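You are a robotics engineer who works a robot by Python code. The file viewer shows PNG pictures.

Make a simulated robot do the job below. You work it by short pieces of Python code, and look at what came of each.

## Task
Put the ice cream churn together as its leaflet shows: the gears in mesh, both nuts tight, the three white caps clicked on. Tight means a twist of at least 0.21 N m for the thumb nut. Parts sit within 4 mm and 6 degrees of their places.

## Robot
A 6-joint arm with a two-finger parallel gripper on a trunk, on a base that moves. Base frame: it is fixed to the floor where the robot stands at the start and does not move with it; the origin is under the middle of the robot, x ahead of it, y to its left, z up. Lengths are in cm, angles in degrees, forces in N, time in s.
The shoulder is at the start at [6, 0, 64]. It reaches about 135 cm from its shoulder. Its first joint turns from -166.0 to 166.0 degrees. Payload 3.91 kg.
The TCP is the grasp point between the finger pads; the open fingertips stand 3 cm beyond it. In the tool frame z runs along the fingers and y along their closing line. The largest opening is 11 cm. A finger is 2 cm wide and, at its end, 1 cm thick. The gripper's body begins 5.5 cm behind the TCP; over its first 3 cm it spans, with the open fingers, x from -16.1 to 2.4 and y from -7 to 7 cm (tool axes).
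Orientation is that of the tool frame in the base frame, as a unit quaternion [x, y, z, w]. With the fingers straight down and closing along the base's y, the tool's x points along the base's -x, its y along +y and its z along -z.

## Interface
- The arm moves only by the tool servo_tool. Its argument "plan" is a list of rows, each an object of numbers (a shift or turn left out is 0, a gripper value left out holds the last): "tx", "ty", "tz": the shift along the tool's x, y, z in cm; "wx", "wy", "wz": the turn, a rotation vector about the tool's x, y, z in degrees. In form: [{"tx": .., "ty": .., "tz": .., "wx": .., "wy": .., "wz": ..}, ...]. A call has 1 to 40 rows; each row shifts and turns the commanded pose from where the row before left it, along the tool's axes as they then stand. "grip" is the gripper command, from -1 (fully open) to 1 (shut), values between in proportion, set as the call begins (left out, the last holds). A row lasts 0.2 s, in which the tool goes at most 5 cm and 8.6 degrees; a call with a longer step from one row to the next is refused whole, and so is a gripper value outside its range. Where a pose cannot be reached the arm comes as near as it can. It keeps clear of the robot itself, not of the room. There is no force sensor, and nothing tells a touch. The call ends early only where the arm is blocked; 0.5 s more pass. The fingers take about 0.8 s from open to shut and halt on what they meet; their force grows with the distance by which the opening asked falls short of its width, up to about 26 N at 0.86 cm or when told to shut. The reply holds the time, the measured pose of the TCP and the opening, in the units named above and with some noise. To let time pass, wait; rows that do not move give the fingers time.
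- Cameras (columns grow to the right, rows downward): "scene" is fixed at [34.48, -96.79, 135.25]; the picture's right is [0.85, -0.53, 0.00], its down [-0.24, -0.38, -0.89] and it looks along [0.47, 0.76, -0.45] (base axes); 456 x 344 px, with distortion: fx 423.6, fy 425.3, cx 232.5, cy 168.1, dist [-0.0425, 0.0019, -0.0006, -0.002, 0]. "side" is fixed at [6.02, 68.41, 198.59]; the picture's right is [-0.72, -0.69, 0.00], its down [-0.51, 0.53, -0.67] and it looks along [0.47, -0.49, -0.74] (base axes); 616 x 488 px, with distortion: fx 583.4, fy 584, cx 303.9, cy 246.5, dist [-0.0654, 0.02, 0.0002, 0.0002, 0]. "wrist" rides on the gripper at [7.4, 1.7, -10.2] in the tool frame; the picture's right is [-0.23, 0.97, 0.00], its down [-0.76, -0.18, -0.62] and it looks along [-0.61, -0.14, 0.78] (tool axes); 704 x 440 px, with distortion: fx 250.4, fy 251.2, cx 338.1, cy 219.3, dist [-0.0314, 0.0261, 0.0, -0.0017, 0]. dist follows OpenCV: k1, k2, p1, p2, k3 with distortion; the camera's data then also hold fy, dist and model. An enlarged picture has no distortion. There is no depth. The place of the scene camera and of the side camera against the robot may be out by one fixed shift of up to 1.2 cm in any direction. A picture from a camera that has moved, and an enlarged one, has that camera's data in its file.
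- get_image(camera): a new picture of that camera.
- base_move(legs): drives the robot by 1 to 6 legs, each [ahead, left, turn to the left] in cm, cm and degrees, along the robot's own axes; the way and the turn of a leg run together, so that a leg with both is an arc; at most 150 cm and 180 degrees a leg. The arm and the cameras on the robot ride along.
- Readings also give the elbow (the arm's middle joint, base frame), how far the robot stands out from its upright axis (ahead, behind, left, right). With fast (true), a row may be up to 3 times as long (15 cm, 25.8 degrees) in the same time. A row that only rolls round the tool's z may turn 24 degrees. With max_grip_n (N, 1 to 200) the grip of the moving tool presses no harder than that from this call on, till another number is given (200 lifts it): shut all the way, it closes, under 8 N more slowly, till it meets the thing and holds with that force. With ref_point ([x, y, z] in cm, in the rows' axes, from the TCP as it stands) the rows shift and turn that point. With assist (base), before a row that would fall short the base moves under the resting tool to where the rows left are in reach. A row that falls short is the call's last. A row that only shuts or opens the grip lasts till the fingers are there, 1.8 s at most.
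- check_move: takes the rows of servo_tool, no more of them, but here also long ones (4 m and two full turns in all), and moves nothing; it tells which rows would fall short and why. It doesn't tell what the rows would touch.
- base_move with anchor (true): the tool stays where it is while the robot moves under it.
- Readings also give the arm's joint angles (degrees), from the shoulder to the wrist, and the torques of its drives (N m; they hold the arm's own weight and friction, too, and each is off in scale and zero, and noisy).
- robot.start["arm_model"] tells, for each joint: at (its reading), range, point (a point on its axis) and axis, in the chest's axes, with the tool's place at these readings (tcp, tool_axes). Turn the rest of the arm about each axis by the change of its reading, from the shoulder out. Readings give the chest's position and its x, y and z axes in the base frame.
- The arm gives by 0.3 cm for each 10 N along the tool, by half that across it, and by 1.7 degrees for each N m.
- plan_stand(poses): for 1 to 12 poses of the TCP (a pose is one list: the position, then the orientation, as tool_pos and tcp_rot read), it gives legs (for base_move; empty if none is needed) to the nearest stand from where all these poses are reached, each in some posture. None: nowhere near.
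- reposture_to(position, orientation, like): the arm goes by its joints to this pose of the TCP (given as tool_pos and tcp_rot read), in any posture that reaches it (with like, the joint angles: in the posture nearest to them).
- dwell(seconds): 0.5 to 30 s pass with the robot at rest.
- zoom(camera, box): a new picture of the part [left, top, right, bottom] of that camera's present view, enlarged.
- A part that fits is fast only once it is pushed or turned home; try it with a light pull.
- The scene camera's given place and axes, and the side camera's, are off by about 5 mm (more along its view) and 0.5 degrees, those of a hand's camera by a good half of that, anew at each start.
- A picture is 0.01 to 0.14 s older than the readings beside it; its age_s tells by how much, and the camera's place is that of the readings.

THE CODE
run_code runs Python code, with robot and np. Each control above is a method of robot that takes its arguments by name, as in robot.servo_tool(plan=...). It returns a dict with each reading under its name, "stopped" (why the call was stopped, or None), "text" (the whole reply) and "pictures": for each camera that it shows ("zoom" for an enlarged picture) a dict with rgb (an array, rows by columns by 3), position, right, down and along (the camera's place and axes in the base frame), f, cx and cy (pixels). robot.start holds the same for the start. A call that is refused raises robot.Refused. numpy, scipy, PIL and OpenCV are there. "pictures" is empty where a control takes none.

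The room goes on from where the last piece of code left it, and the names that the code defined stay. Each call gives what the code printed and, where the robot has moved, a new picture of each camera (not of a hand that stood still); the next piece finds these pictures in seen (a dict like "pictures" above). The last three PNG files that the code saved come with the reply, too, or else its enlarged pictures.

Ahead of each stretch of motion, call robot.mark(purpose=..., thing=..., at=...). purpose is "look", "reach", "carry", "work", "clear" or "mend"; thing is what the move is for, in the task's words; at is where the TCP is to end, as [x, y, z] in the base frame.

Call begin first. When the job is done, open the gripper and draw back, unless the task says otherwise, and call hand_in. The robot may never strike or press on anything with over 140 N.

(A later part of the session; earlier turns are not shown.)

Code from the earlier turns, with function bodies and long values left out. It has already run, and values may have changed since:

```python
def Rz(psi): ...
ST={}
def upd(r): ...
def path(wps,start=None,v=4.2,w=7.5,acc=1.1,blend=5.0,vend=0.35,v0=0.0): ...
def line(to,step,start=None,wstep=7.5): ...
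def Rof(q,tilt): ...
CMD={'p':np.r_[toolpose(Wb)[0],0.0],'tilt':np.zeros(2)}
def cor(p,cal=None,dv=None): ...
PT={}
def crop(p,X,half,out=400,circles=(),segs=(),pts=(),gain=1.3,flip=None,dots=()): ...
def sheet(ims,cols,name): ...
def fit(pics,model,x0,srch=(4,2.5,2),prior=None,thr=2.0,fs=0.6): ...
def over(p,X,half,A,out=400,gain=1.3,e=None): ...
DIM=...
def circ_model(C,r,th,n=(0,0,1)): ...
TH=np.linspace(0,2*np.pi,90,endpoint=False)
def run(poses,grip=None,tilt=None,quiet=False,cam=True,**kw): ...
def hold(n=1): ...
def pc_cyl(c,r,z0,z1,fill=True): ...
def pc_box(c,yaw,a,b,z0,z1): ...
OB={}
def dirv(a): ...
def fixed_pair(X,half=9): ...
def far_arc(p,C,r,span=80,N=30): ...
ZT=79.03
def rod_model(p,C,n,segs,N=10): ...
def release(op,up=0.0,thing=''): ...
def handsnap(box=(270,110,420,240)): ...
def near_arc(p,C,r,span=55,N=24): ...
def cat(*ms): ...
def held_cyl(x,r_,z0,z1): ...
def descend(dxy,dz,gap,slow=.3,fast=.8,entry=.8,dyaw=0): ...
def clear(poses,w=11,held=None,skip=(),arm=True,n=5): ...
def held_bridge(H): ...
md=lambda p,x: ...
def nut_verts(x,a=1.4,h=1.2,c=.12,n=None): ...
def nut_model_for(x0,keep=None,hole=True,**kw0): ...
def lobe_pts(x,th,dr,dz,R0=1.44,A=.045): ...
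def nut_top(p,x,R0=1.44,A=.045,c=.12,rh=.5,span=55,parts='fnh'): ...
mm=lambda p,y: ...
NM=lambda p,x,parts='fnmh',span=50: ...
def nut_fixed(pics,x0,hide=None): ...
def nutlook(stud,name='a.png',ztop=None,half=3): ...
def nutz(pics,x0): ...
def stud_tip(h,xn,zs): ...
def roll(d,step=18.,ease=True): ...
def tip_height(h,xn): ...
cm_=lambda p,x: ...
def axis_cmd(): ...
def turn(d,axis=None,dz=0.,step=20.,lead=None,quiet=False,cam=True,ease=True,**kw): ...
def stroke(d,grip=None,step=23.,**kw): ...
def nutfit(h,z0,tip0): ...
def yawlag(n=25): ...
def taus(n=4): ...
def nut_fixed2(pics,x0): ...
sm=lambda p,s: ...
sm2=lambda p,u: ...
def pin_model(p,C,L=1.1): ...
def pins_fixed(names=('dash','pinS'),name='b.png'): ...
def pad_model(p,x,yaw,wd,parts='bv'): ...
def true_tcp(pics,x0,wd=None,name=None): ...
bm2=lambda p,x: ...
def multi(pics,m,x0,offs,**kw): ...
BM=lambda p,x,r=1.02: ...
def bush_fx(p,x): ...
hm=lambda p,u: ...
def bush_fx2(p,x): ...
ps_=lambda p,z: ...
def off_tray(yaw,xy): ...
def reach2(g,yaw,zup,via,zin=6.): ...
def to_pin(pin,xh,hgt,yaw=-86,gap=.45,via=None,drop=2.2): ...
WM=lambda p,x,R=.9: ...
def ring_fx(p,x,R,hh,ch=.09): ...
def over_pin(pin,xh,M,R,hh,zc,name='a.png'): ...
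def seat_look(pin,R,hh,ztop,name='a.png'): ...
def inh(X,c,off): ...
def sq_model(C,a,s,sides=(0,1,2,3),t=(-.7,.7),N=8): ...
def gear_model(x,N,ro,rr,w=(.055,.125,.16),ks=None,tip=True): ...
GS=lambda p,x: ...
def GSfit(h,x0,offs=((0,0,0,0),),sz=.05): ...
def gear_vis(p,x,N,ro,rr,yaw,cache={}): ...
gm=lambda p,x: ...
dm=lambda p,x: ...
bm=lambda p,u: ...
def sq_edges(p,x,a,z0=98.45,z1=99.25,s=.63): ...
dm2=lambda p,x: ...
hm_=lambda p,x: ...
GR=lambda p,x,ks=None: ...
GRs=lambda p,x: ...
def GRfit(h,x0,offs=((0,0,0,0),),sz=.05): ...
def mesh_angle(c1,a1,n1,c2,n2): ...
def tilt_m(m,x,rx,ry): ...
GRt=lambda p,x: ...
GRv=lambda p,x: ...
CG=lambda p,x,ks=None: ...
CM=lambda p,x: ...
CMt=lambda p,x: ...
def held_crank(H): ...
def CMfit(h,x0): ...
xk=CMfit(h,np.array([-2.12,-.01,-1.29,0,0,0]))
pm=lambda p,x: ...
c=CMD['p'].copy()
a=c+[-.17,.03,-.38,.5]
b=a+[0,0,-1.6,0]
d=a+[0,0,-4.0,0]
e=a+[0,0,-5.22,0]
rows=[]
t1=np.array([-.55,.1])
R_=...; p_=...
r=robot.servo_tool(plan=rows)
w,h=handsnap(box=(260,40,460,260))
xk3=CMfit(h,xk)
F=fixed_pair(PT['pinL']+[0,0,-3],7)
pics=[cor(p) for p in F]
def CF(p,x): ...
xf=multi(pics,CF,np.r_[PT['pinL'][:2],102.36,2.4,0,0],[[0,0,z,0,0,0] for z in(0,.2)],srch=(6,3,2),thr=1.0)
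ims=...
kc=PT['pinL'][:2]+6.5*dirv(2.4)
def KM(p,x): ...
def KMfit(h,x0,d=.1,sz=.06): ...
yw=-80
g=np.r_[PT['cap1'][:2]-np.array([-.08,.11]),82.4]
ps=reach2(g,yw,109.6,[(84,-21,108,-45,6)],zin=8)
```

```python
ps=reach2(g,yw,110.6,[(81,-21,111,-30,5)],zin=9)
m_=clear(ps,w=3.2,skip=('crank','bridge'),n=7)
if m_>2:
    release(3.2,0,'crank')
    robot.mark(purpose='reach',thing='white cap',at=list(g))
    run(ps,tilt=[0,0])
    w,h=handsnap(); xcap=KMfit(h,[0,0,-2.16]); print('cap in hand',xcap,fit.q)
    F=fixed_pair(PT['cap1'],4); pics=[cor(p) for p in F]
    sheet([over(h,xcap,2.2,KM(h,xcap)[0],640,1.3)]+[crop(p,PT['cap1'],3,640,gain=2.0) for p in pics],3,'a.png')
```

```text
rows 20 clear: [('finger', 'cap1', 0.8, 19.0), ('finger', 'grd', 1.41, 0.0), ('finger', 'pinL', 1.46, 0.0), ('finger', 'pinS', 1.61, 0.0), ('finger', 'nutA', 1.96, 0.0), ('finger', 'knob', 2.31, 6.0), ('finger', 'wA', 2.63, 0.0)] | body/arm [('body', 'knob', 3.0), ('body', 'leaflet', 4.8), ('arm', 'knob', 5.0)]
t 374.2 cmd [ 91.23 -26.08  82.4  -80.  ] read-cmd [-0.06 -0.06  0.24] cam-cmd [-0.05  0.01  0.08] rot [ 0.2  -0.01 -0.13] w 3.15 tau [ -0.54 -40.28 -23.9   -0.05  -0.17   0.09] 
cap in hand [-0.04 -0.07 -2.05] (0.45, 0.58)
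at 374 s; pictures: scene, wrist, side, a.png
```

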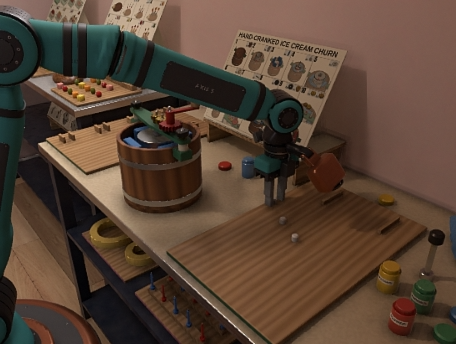

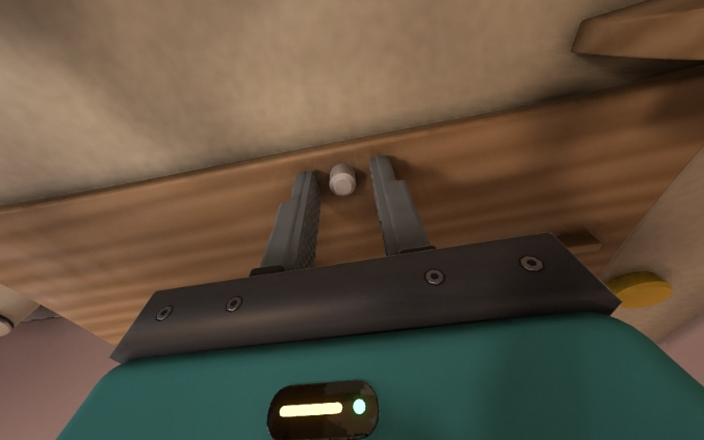

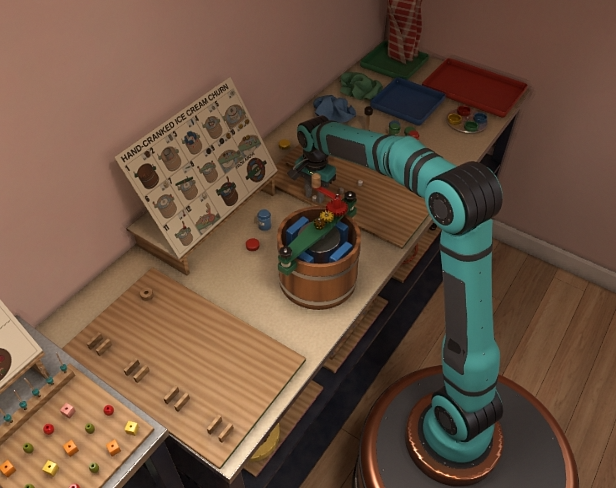

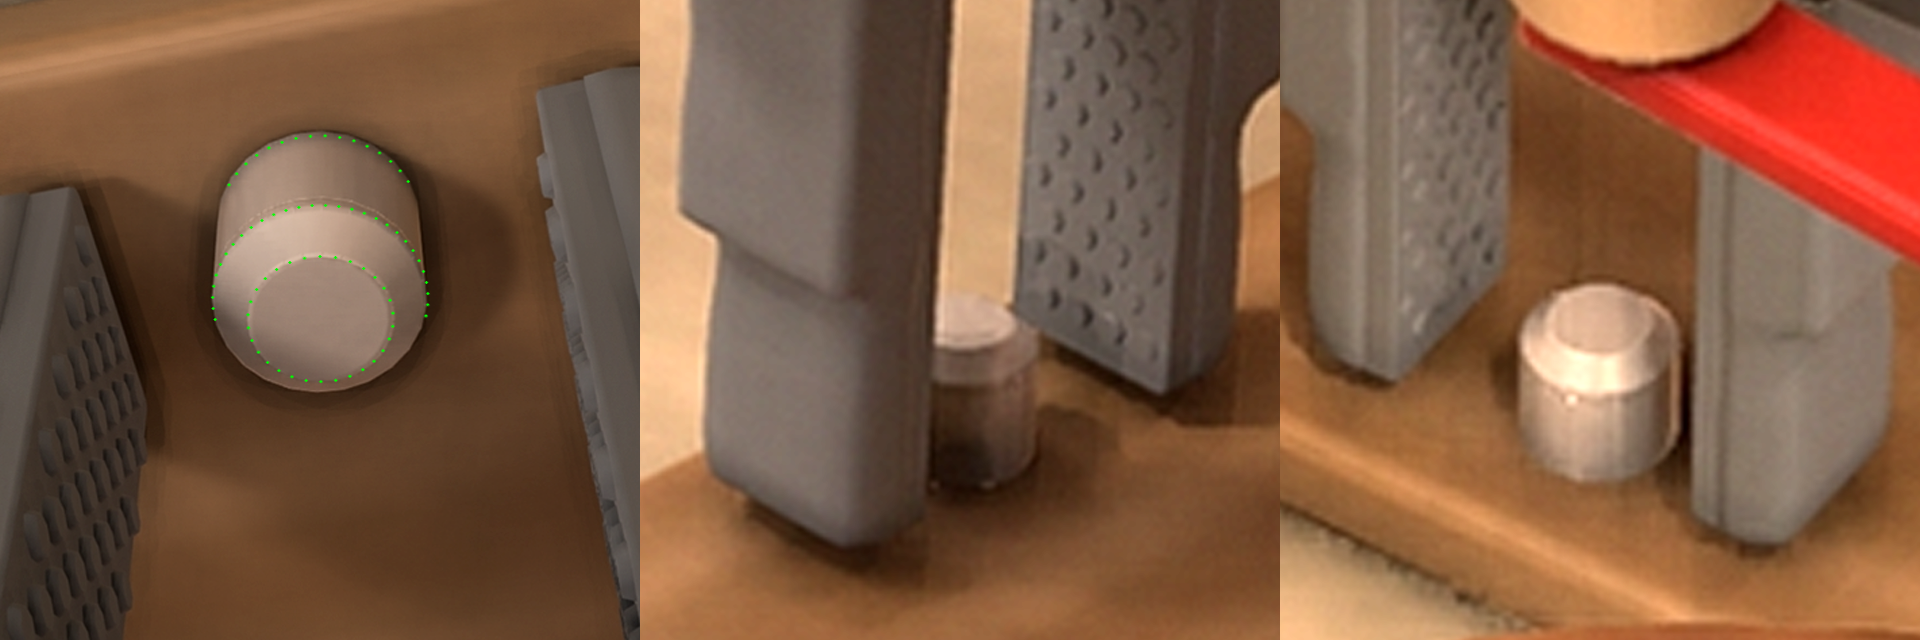

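```python
def KM(p,x): C=np.array(x[:3]); return cat(circ_model(C,.5,TH[::3]),near_arc(p,C-[0,0,.25],.75,70,24),far_arc(p,C-[0,0,.25],.75,60,20),near_arc(p,C-[0,0,1.36],.75,60,16))
run(hold(),grip=0)
w,h=handsnap(); xcap=KMfit(h,[xcap[0],0,-2.08],.05,.04); print('cap in hand',xcap,fit.q)
OBK=np.array([.03,.10,.16]); PT['dash'][:2]=[70.57,-5.05]
def cap_path(pin,xh,via,yaw=-86,gap=.4,drop=2.0):
    tg=PT[pin][:2]-OBK[:2]-Rz(yaw).apply([xh[0],xh[1],0])[:2]; zc=PT[pin][2]+gap+1.36-xh[2]-OBK[2]; c=CMD['p'].copy()
    return path([(c[0],c[1],c[2]+8,c[3],5)]+via+[(tg[0],tg[1],zc+drop,yaw,1.4),(tg[0],tg[1],zc,yaw)],acc=.9,v=4.0,vend=.2),tg,zc
ps,tg,zc=cap_path('dash',xcap,[(86,-12,105,-84,6),(77,-3.5,107,-86,3)])
m_=clear(ps,w=1.5,held=held_cyl([0,0],.75,-3.45,-2.08),skip=('cap1',),n=7)
def cap_fx(p,x):
    C=np.array(x[:3]); v=np.array(p['position'])-C; a0=np.arctan2(v[1],v[0])
    def side(sg):
        t=np.array([-np.sin(a0),np.cos(a0),0])*sg; P=C+t*.75-np.outer(np.linspace(.4,1.2,8),[0,0,1]); return P,P-[0,0,1e-3],np.tile(t,(8,1))
    if p['cam']=='scene': return cat(side(1),circ_model(C-[0,0,.25],.75,a0+np.radians(np.linspace(-10,70,10))),circ_model(C-[0,0,1.34],.75,a0+np.radians(np.linspace(-10,70,10))),circ_model(C,.5,a0+np.radians(np.linspace(0,180,10))))
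    return cat(side(-1),circ_model(C-[0,0,.25],.75,a0-np.radians(np.linspace(0,130,14))),circ_model(C-[0,0,1.34],.75,a0-np.radians(np.linspace(0,70,10))),circ_model(C,.5,a0-np.radians(np.linspace(0,180,10))))
def cap_look(pin,xh,ztop,name='a.png',pinfit=True,zs=(0,)):
    w,h=handsnap(); F=fixed_pair(PT[pin],5); pics=[cor(p) for p in F]
    x2=multi([h],KM,xh,[[a,0,z] for a in(-.05,.05) for z in(-.2,0,.2)],srch=(6,3,2),thr=1.0,prior=lambda y:np.array([(y[2]-xh[2])/.15])); print('cap in hand',x2,fit.q)
    xf=multi(pics,cap_fx,np.r_[PT[pin][:2],ztop],[[a,b,z] for a in(-.07,.07) for b in(-.07,.07) for z in zs],srch=(4,3,2),thr=1.0); print('cap fixed',xf,fit.q)
    A=[cap_fx(p,xf)[0] for p in pics]; xp=None; Ah=KM(h,x2)[0]
    if pinfit:
        pm=lambda p,x:rod_model(p,np.r_[x,PT[pin][2]],[0,0],[(.3,.95,.28)],12)
        xp=fit(pics,pm,PT[pin][:2],srch=(4,2,2),thr=1.0); print('pin',xp,fit.q,'shift',xp-xf[:2],'gap %.2f'%(xf[2]-1.36-PT[pin][2])); A=[np.vstack([a,pm(p,xp)[0]]) for a,p in zip(A,pics)]
    sheet([over(h,x2-[0,0,1.2],2.4,Ah,640,1.3)]+[over(p,PT[pin],2.6,a,640,1.8) for p,a in zip(pics,A)],3,name)
    return x2,xf,xp,pics,h
if m_>2 and ST['w']>1.2:
    robot.mark(purpose='carry',thing='white cap',at=[PT['dash'][0],PT['dash'][1],102.85])
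    run(ps)
    x2,xf,xp,pics,h=cap_look('dash',xcap,zc+OBK[2]+xcap[2],zs=(-.1,.1))
```

```text
t 375.0 cmd [ 91.23 -26.08  82.4  -80.  ] read-cmd [0.06 0.01 0.19] cam-cmd [-0.02 -0.08  0.15] rot [0.26 0.09 0.02] w 1.38 tau [ -0.52 -40.12 -24.1   -0.08  -0.14   0.06] 
cap in hand [-0.   -0.02 -2.11] (0.23, 0.76)
rows 18 clear: [('held', 'dash', 0.46, 18.0), ('finger', 'dash', 0.95, 18.0), ('held', 'grd', 1.57, 18.0), ('held', 'gsq', 1.58, 18.0), ('held', 'pinS', 1.6, 18.0), ('finger', 'pinS', 1.76, 18.0), ('finger', 'knob', 1.88, 10.5)] | body/arm [('body', 'knob', 2.7), ('body', 'leaflet', 4.8), ('arm', 'knob', 5.0)]
t 379.1 cmd [ 70.56  -5.15 104.18 -86.  ] read-cmd [-0.15  0.12  0.2 ] cam-cmd [-0.02  0.02  0.24] rot [0.26 0.21 0.07] w 1.38 tau [ -0.1  -14.56 -24.44  -0.13  -0.12   0.05] 
cap in hand [ 0.01 -0.02 -2.13] (0.26, 0.73)
cap fixed [ 70.55  -5.05 102.3 ] (0.35, 0.76)
pin [70.58 -4.98] (0.31, 0.69) shift [0.03 0.06] gap 0.47
at 379 s; pictures: scene, wrist, side, a.png
```

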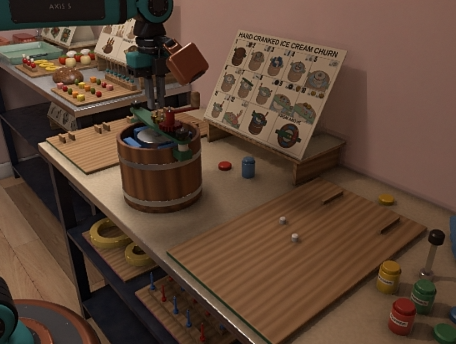

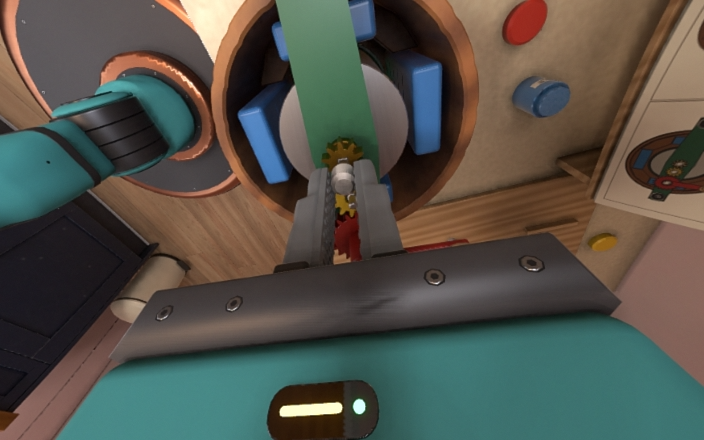

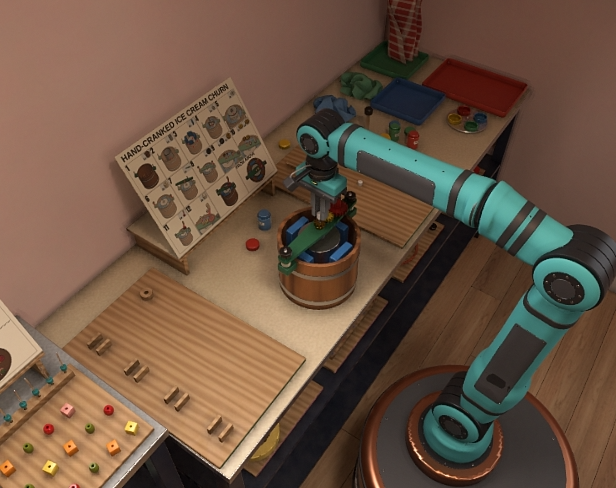

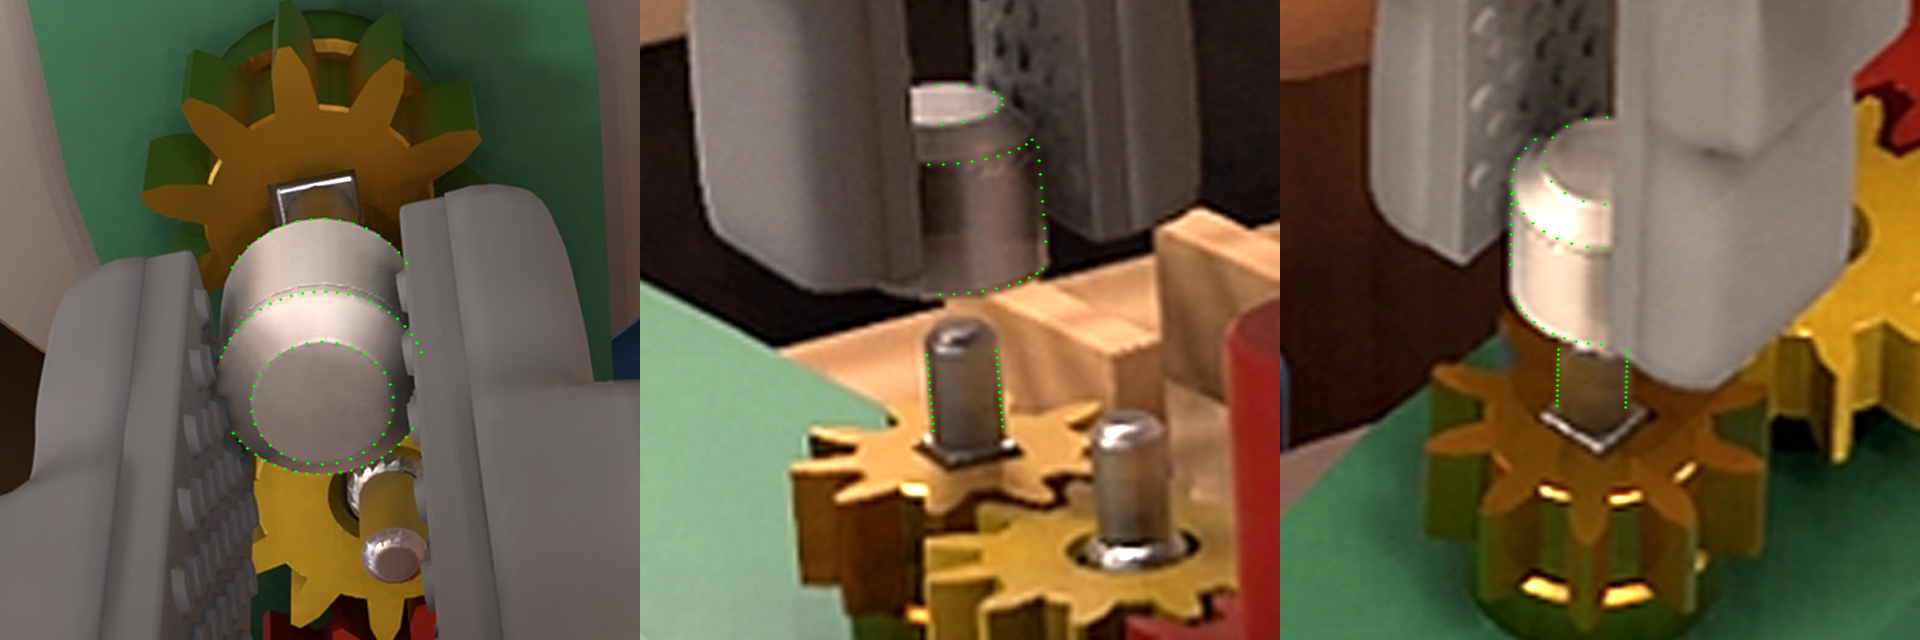

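```python
run(descend((.02,.04),-1.6,.47,slow=.22,entry=2))
x3,xf,_,pics,h=cap_look('dash',x2,100.8,pinfit=False,zs=(-.05,.1,.25))
```

```text
t 380.7 cmd [ 70.58  -5.11 102.58 -86.  ] read-cmd [-0.16  0.15  0.4 ] cam-cmd [-0.03  0.05  0.49] rot [0.42 0.06 0.06] w 1.38 tau [  0.08 -11.07 -20.67   0.01   0.09   0.01] 
cap in hand [ 0.   -0.02 -2.12] (0.17, 0.8)
cap fixed [ 70.56  -4.97 100.96] (0.23, 0.78)
at 381 s; pictures: scene, wrist, side, a.png
```

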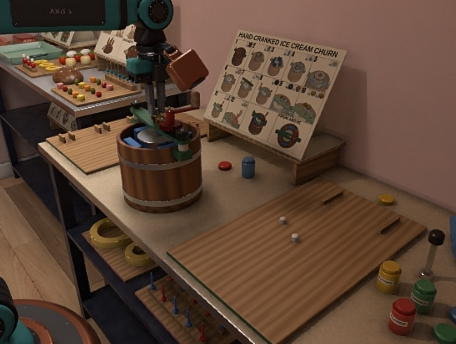

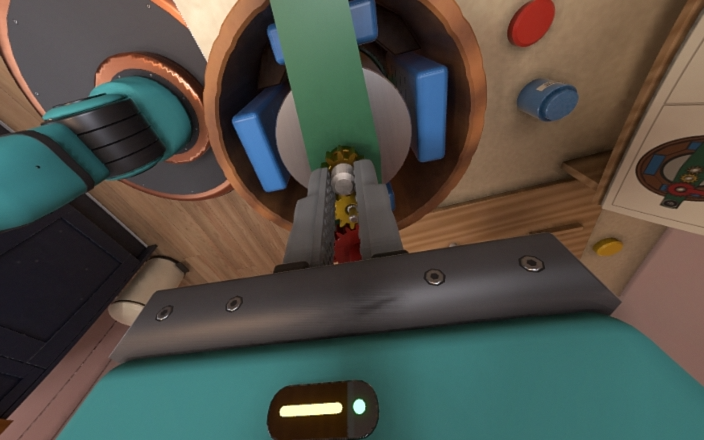

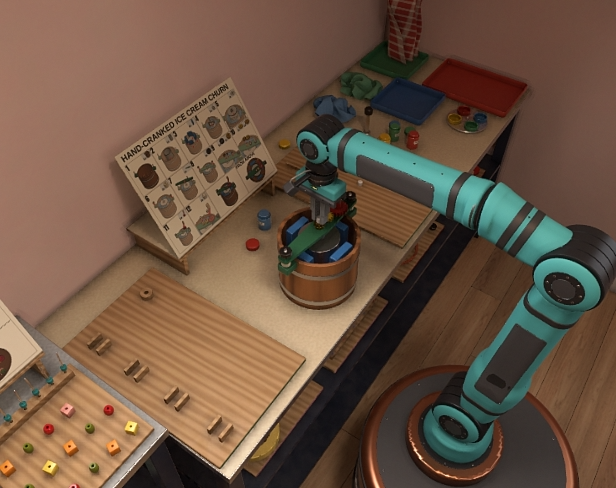

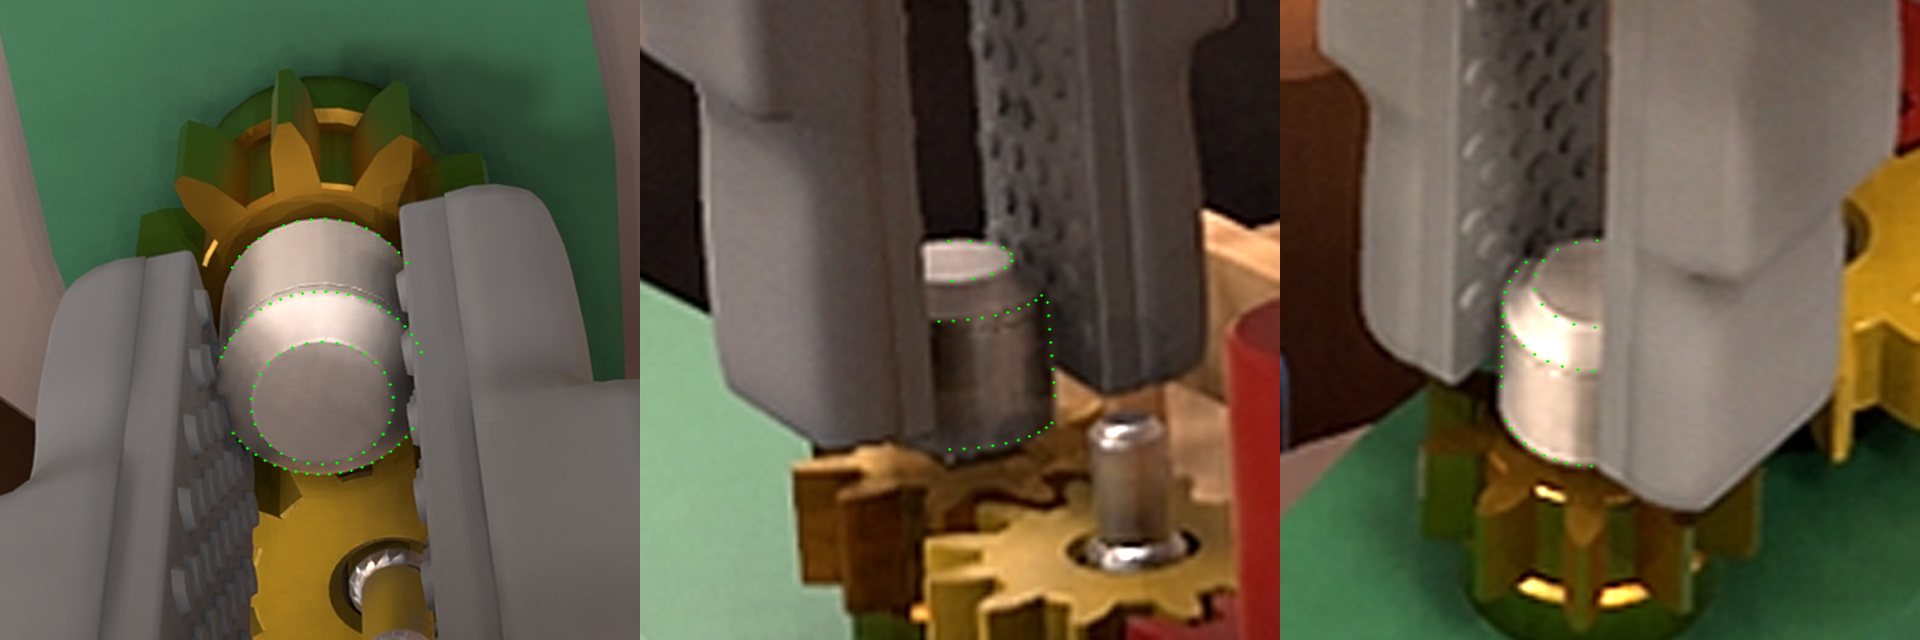

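```python
robot.mark(purpose='work',thing='white cap',at=[PT['dash'][0],PT['dash'][1],102.85])
c=CMD['p'].copy(); run(line(c+[0,-.02,-.5,0],.17))
x3,xf,_,pics,h=cap_look('dash',x2,100.8,pinfit=False,zs=(-.05,.1,.2))
```

```text
t 381.5 cmd [ 70.58  -5.13 102.08 -86.  ] read-cmd [-0.06  0.03  0.9 ] cam-cmd [-0.06 -0.1   0.84] rot [0.35 0.01 0.18] w 1.34 tau [  0.07  -7.42 -16.26   0.03  -0.02   0.03] 
cap in hand [ 0.01 -0.02 -2.05] (0.17, 0.76)
cap fixed [ 70.53  -5.   100.85] (0.27, 0.84)
at 382 s; pictures: scene, wrist, side, a.png
```

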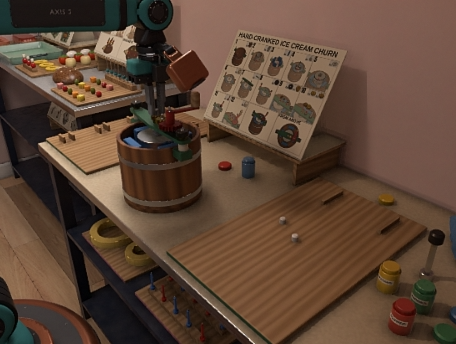

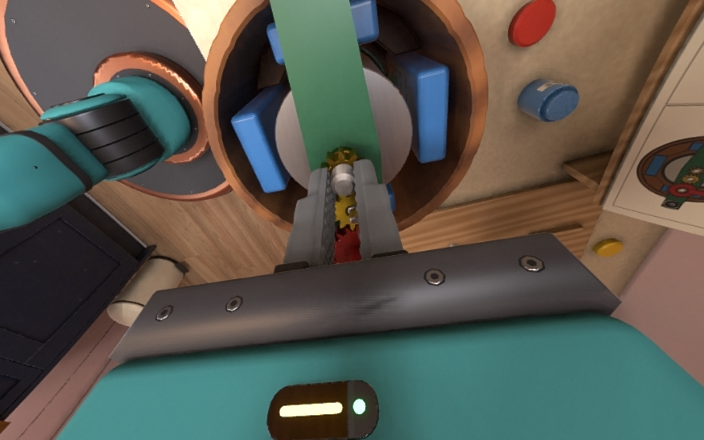

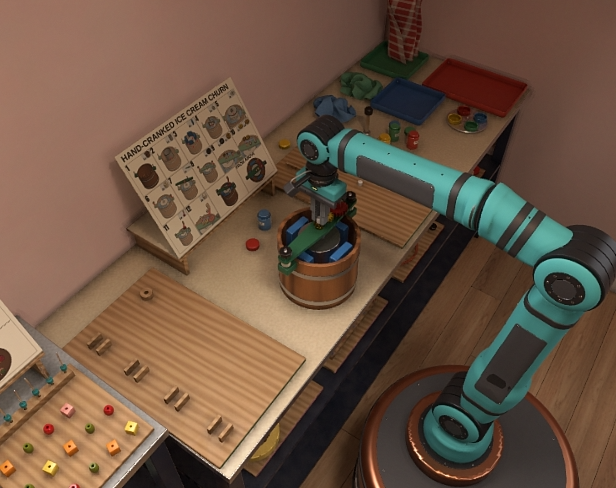

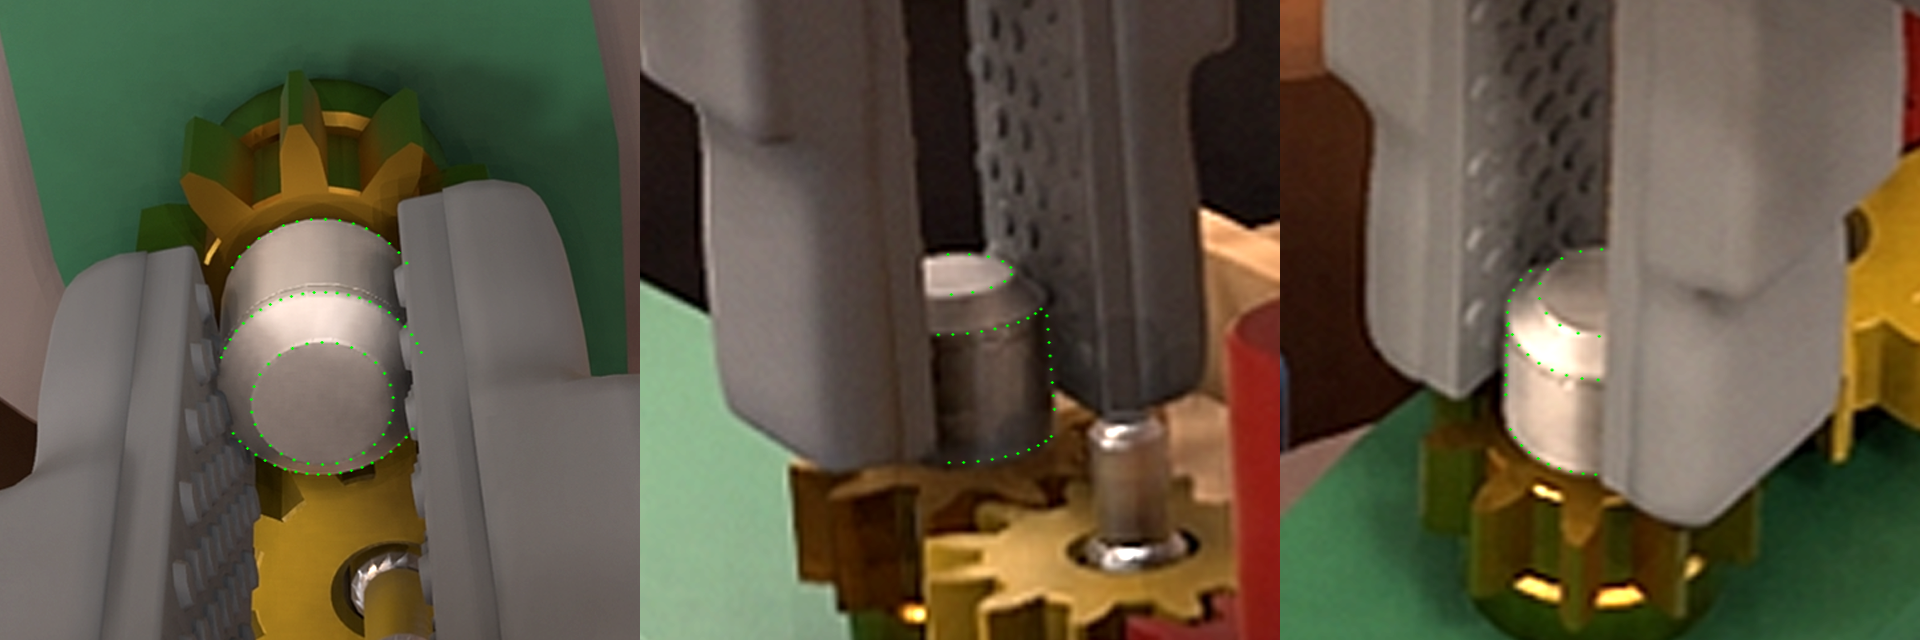

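```python
c=CMD['p'].copy(); run(line(c+[0,0,-.25,0],.13))
x3,xf,_,pics,h=cap_look('dash',x3,100.8,pinfit=False,zs=(-.05,.05))
```

```text
t 382.3 cmd [ 70.58  -5.13 101.83 -86.  ] read-cmd [-0.09 -0.05  0.88] cam-cmd [-0.06  0.16  0.85] rot [0.35 0.02 0.09] w 1.35 tau [ -1.11  -5.22 -13.87   0.12  -0.07   0.09] 
cap in hand [ 0.02 -0.02 -1.92] (0.18, 0.72)
cap fixed [ 70.54  -4.98 100.85] (0.26, 0.8)
at 382 s; pictures: scene, wrist, side, a.png
```

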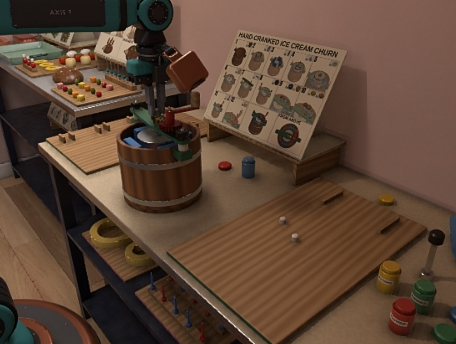

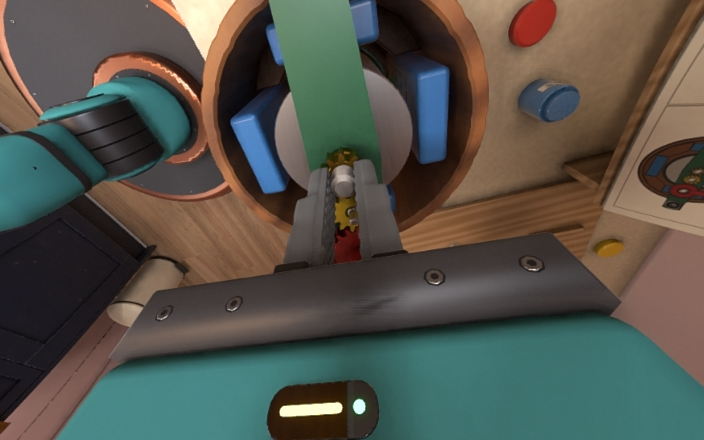

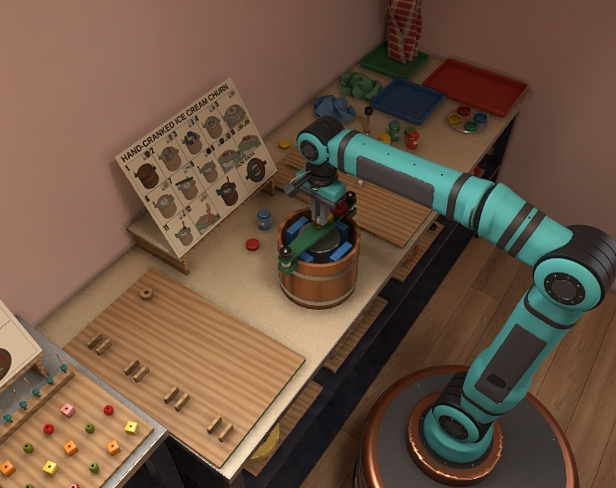

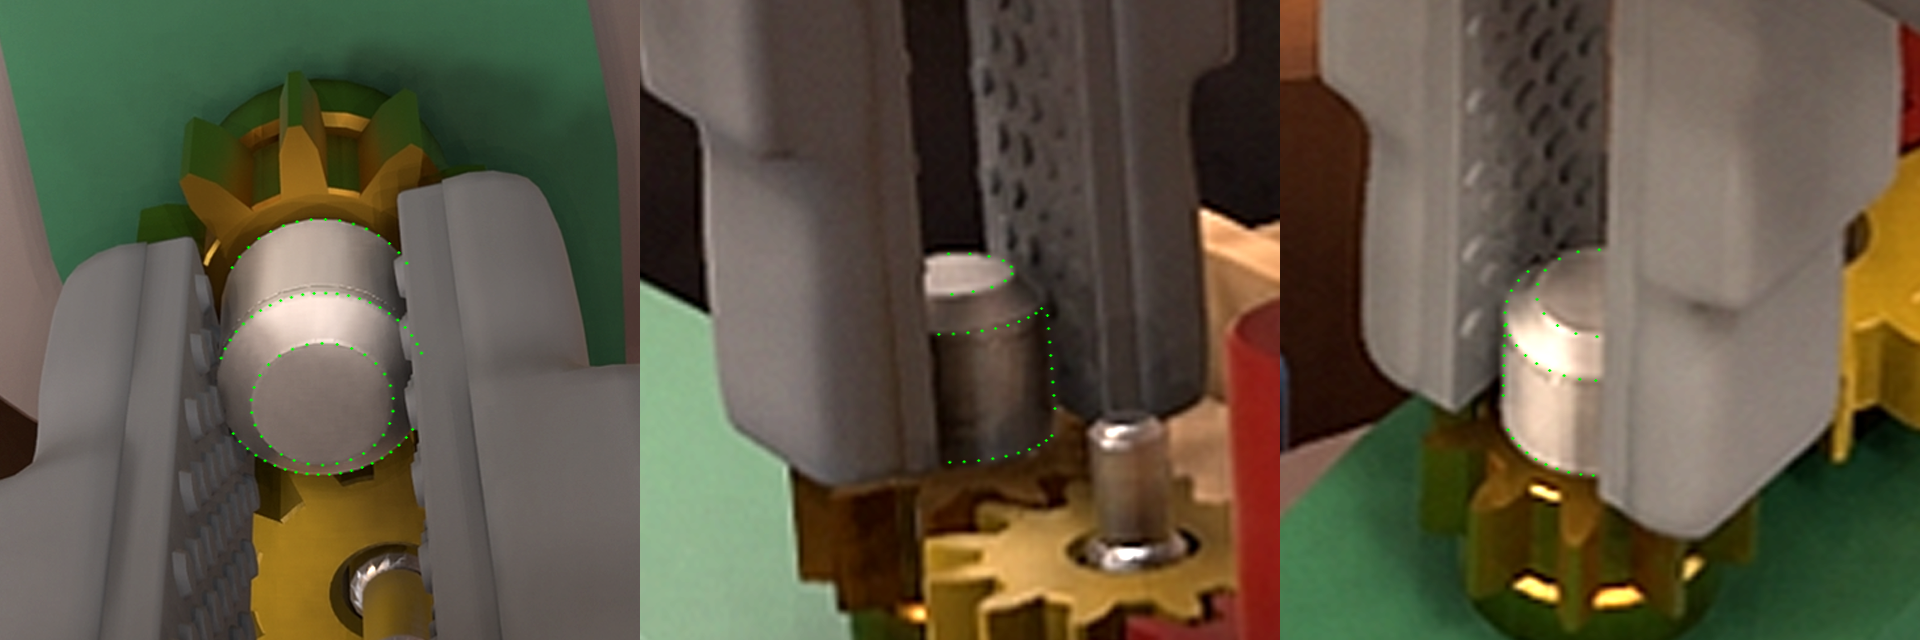

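```python
gm2=lambda p,x:gear_model(np.array(x),10,1.44,.93,ks=(4,5,6) if p['cam']=='side' else (9,0))
xg0=fit(pics[1:],lambda p,y:gm2(p,np.r_[70.55,-5.0,y]),[99.34,-89],srch=(5,3,2),thr=1.0); print('gear before',xg0,fit.q); before=pics
c=CMD['p'].copy(); run(line(np.r_[c[:2],102.85,c[3]],.35))
x4,xf4,_,pics,h=cap_look('dash',x3,101.1,pinfit=False,zs=(-.2,0,.1))
C=np.r_[PT['dash'][:2],99.6]
sheet([crop(p,C,2.2,480,gain=2.2) for p in (before[0],pics[0],before[1],pics[1])],4,'b.png')
```

```text
gear before [ 99.36 -91.06] (0.19, 0.9)
t 383.2 cmd [ 70.58  -5.13 102.85 -86.  ] read-cmd [-0.09  0.1   0.15] cam-cmd [-0.08  0.13  0.05] rot [0.29 0.09 0.1 ] w 1.33 tau [  0.25 -15.53 -26.35  -0.11   0.13   0.02] 
cap in hand [ 0.02 -0.02 -1.92] (0.2, 0.81)
cap fixed [ 70.55  -4.97 101.04] (0.23, 0.84)
at 383 s; pictures: scene, wrist, side, a.png, b.png
```

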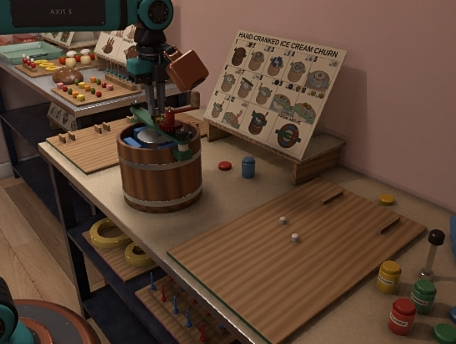

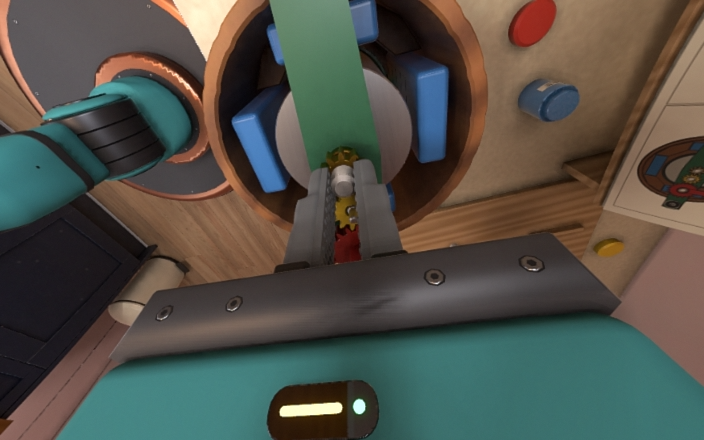

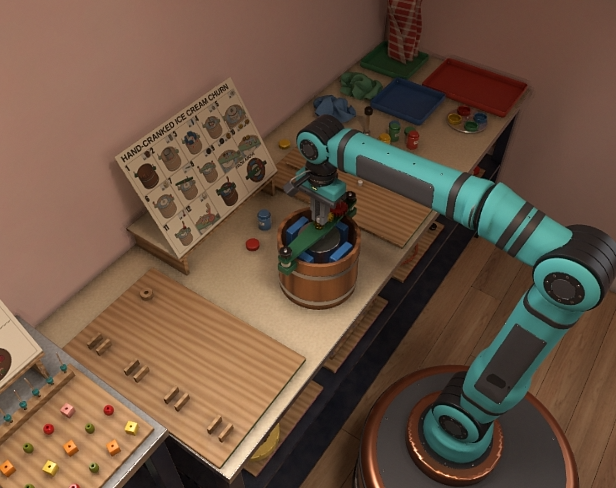

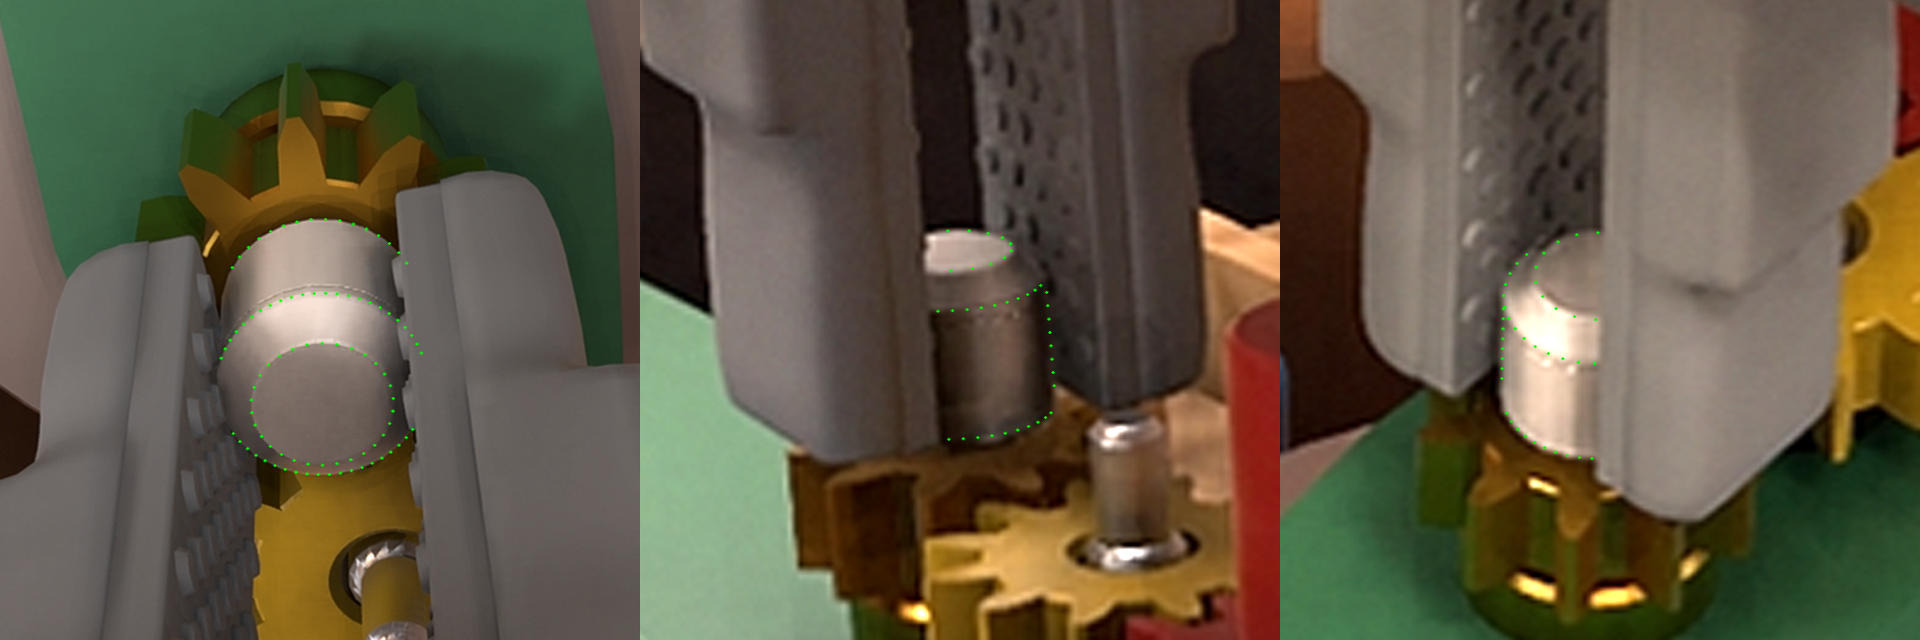

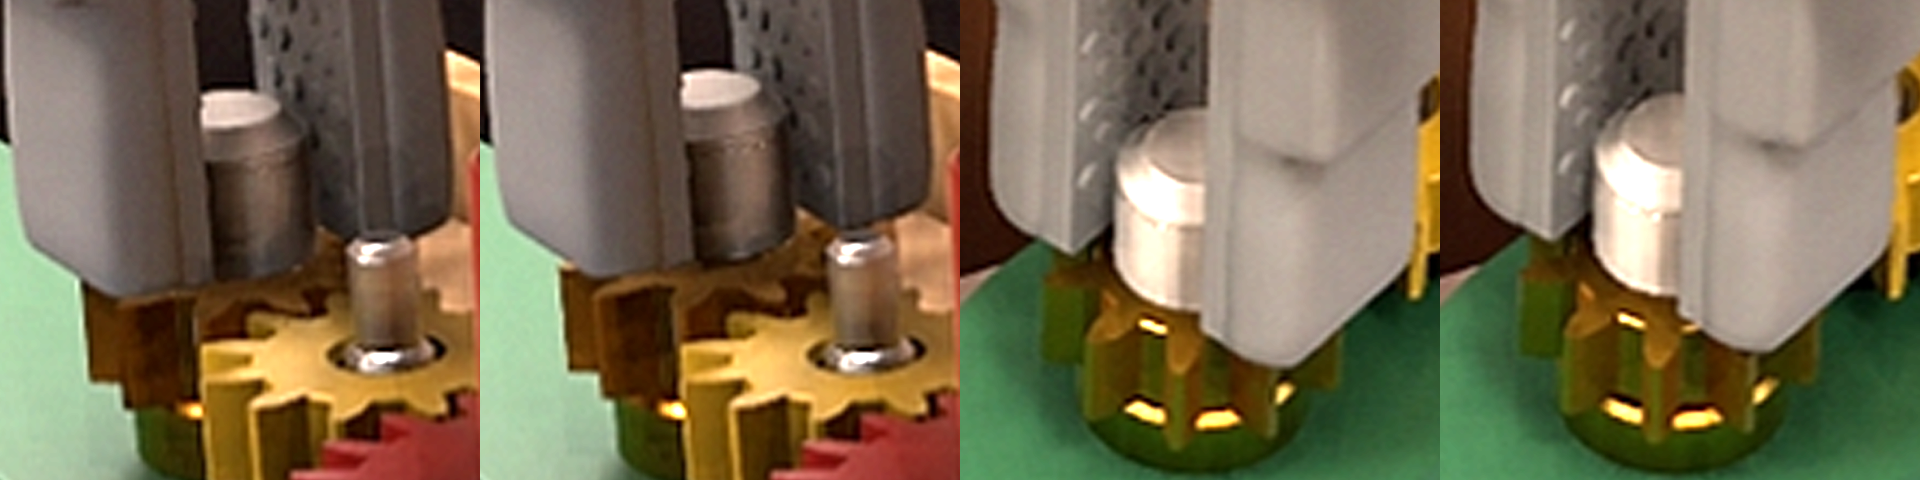

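```python
OB['cap1']=pc_cyl(PT['dash'][:2],.75,99.5,100.87)
c0=CMD['p'].copy(); CMD['p'][2]=102.5
yw=-84; g=np.r_[PT['cap2'][:2]-np.array([-.03,.11]),82.5]
ps=reach2(g,yw,107.2,[(77,-3.5,107.8,-86,3),(86.5,-12,106,-85,6)],zin=9)
m_=clear(ps,w=3.0,skip=('cap1','dash','gsq'),n=7); CMD['p']=c0
if m_>2:
    release(3.0,102.5-c0[2],'white cap')
    robot.mark(purpose='reach',thing='second white cap',at=list(g))
    run(ps)
    w,h=handsnap(); xcap=KMfit(h,[0,0,-2.2]); print('cap in hand',xcap,fit.q)
    F=fixed_pair(PT['dash'],4); pics=[cor(p) for p in F]
    def cap_full(p,x): C=np.array(x[:3]); return cat(rod_model(p,C,[0,0],[(.4,1.15,.75)],8),circ_model(C,.5,TH[::5]),near_arc(p,C-[0,0,.25],.75,80,14),near_arc(p,C-[0,0,1.34],.75,60,12))
    x1=fit(pics,cap_full,np.r_[70.55,-5.0,100.87],srch=(5,3,2),thr=1.0); print('first cap',x1,fit.q)
    sheet([over(h,xcap,2.2,KM(h,xcap)[0],640,1.3)]+[over(p,PT['dash']-[0,1,.8],3,cap_full(p,x1)[0],640,gain=1.8) for p in pics],3,'a.png')
```

```text
rows 20 clear: [('finger', 'grd', 0.61, 0.0), ('finger', 'cap2', 0.75, 19.5), ('finger', 'bush', 1.39, 0.0), ('finger', 'knob', 1.54, 8.0), ('finger', 'pinS', 1.83, 0.0), ('finger', 'wA', 1.93, 0.0), ('finger', 'bridge', 2.14, 0.0)] | body/arm [('body', 'knob', 2.9), ('body', 'pinL', 5.2), ('body', 'crank', 5.9)]
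t 389.4 cmd [ 87.68 -34.03  82.5  -84.  ] read-cmd [-0.11  0.15  0.11] cam-cmd [-0.11  0.    0.16] rot [ 0.15 -0.02 -0.23] w 3.04 tau [ -0.92 -38.57 -24.43  -0.04  -0.11   0.09] 
cap in hand [ 0.05 -0.01 -2.24] (0.19, 0.8)
first cap [ 70.59  -5.   100.86] (0.18, 0.84)
at 389 s; pictures: scene, wrist, side, a.png
```

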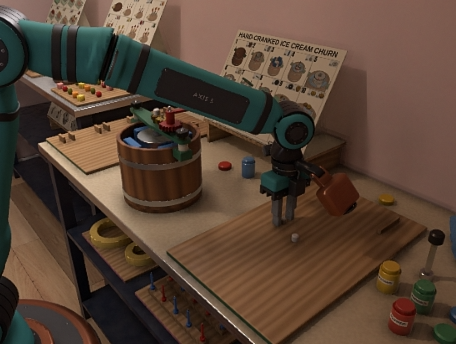

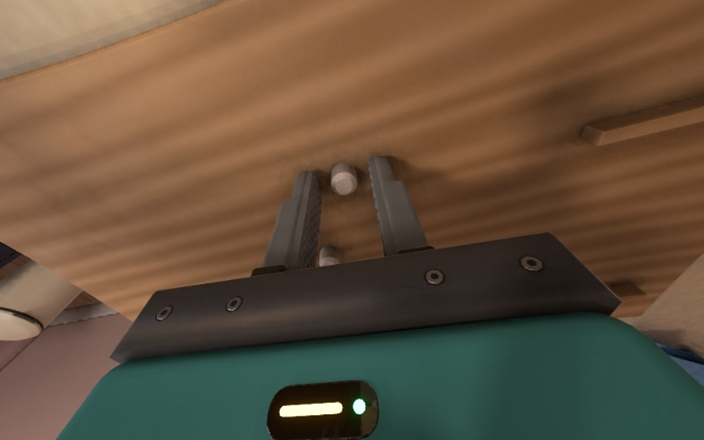

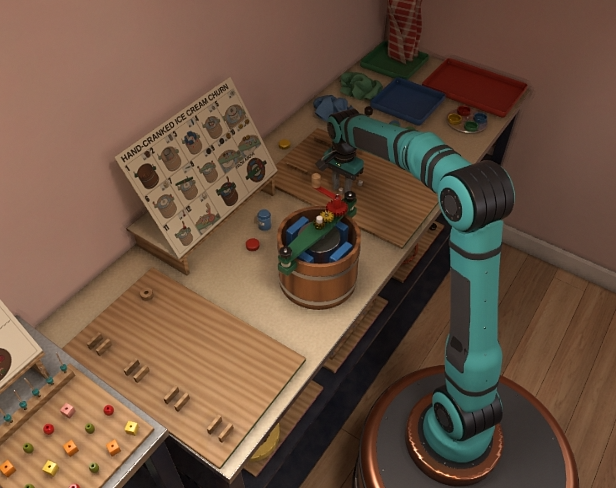

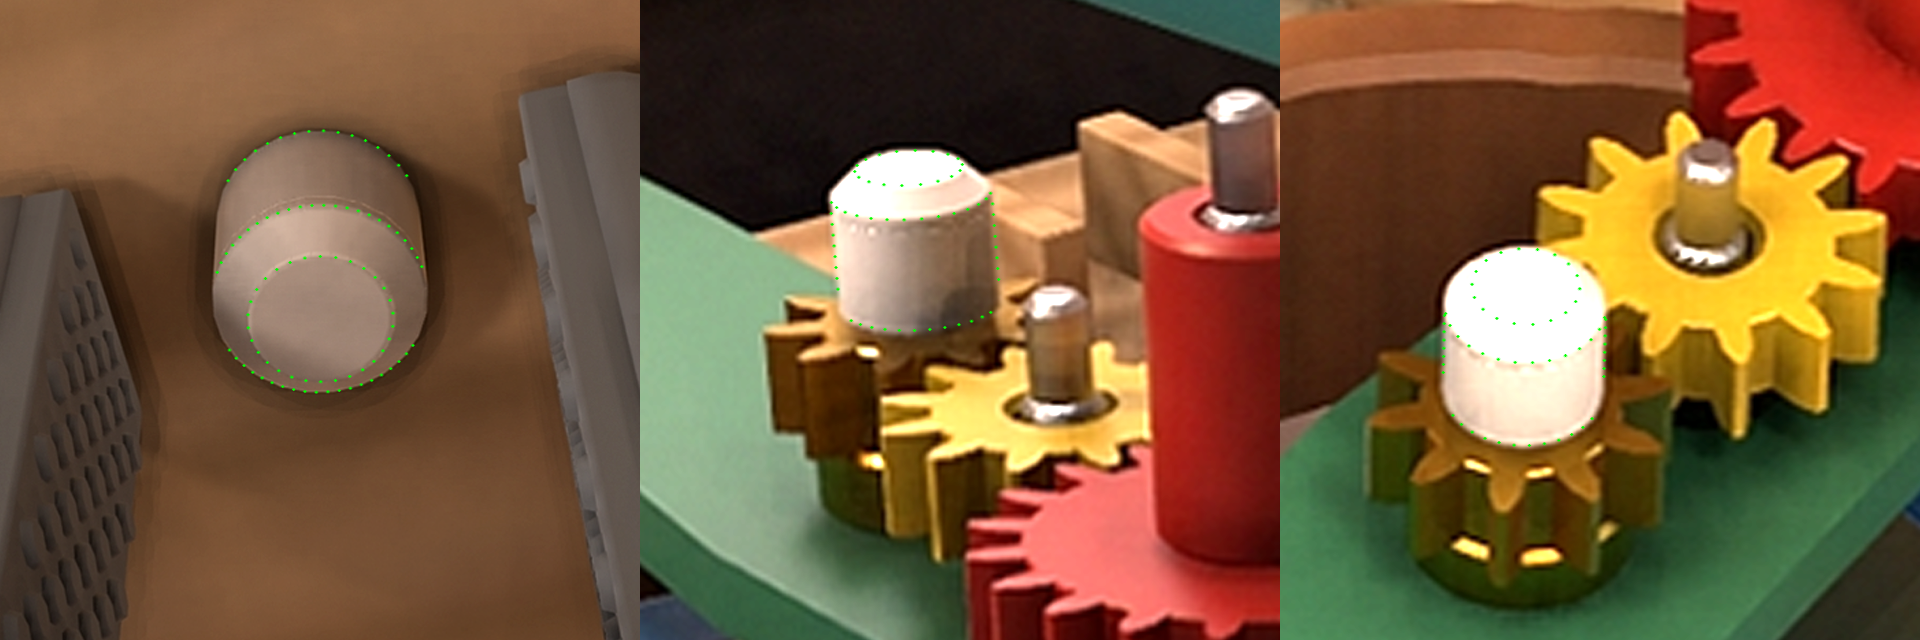

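```python
run(hold(),grip=0)
w,h=handsnap(); xcap=KMfit(h,[xcap[0],0,-2.24],.05,.04); print('cap in hand',xcap,fit.q)
OBK=np.array([.01,.11,.2]); PT['pinS']=np.array([70.8,-7.8,100.45])
ps,tg,zc=cap_path('pinS',xcap,[(86.5,-11,105.5,-85,6),(77,-4.5,107.5,-86,3)])
m_=clear(ps,w=1.5,held=held_cyl([0,0],.75,-3.6,-2.24),skip=('cap2',),n=7)
if m_>2 and ST['w']>1.2:
    robot.mark(purpose='carry',thing='second white cap',at=[PT['pinS'][0],PT['pinS'][1],103.05])
    run(ps)
    x2,xf,xp,pics,h=cap_look('pinS',xcap,zc+OBK[2]+xcap[2],zs=(-.1,.1))
```

```text
t 390.0 cmd [ 87.68 -34.03  82.5  -84.  ] read-cmd [-0.08  0.17  0.19] cam-cmd [-0.09  0.02  0.17] rot [ 0.25 -0.02 -0.22] w 1.34 tau [ -0.81 -38.02 -23.77   0.    -0.08   0.04] 
cap in hand [ 0.08 -0.02 -2.24] (0.32, 0.74)
rows 20 clear: [('held', 'pinS', 0.5, 20.0), ('finger', 'pinS', 1.14, 20.0), ('held', 'cap1', 1.29, 20.0), ('finger', 'cap1', 1.33, 20.0), ('held', 'grd', 1.47, 20.0), ('held', 'crank', 1.55, 20.0), ('held', 'gsq', 1.61, 20.0)] | body/arm [('body', 'knob', 3.3), ('body', 'crank', 5.4), ('body', 'pinL', 6.6)]
t 395.3 cmd [ 70.8   -7.83 104.25 -86.  ] read-cmd [-0.06  0.07  0.34] cam-cmd [-0.   -0.06  0.22] rot [-0.12  0.04 -0.27] w 1.34 tau [ -0.44 -13.85 -25.19  -0.01   0.04   0.01] 
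cap in hand [ 0.08 -0.02 -2.24] (0.27, 0.81)
cap fixed [ 70.79  -7.8  102.23] (0.31, 0.85)
pin [70.82 -7.77] (0.39, 0.54) shift [0.03 0.03] gap 0.42
at 395 s; pictures: scene, wrist, side, a.png
```

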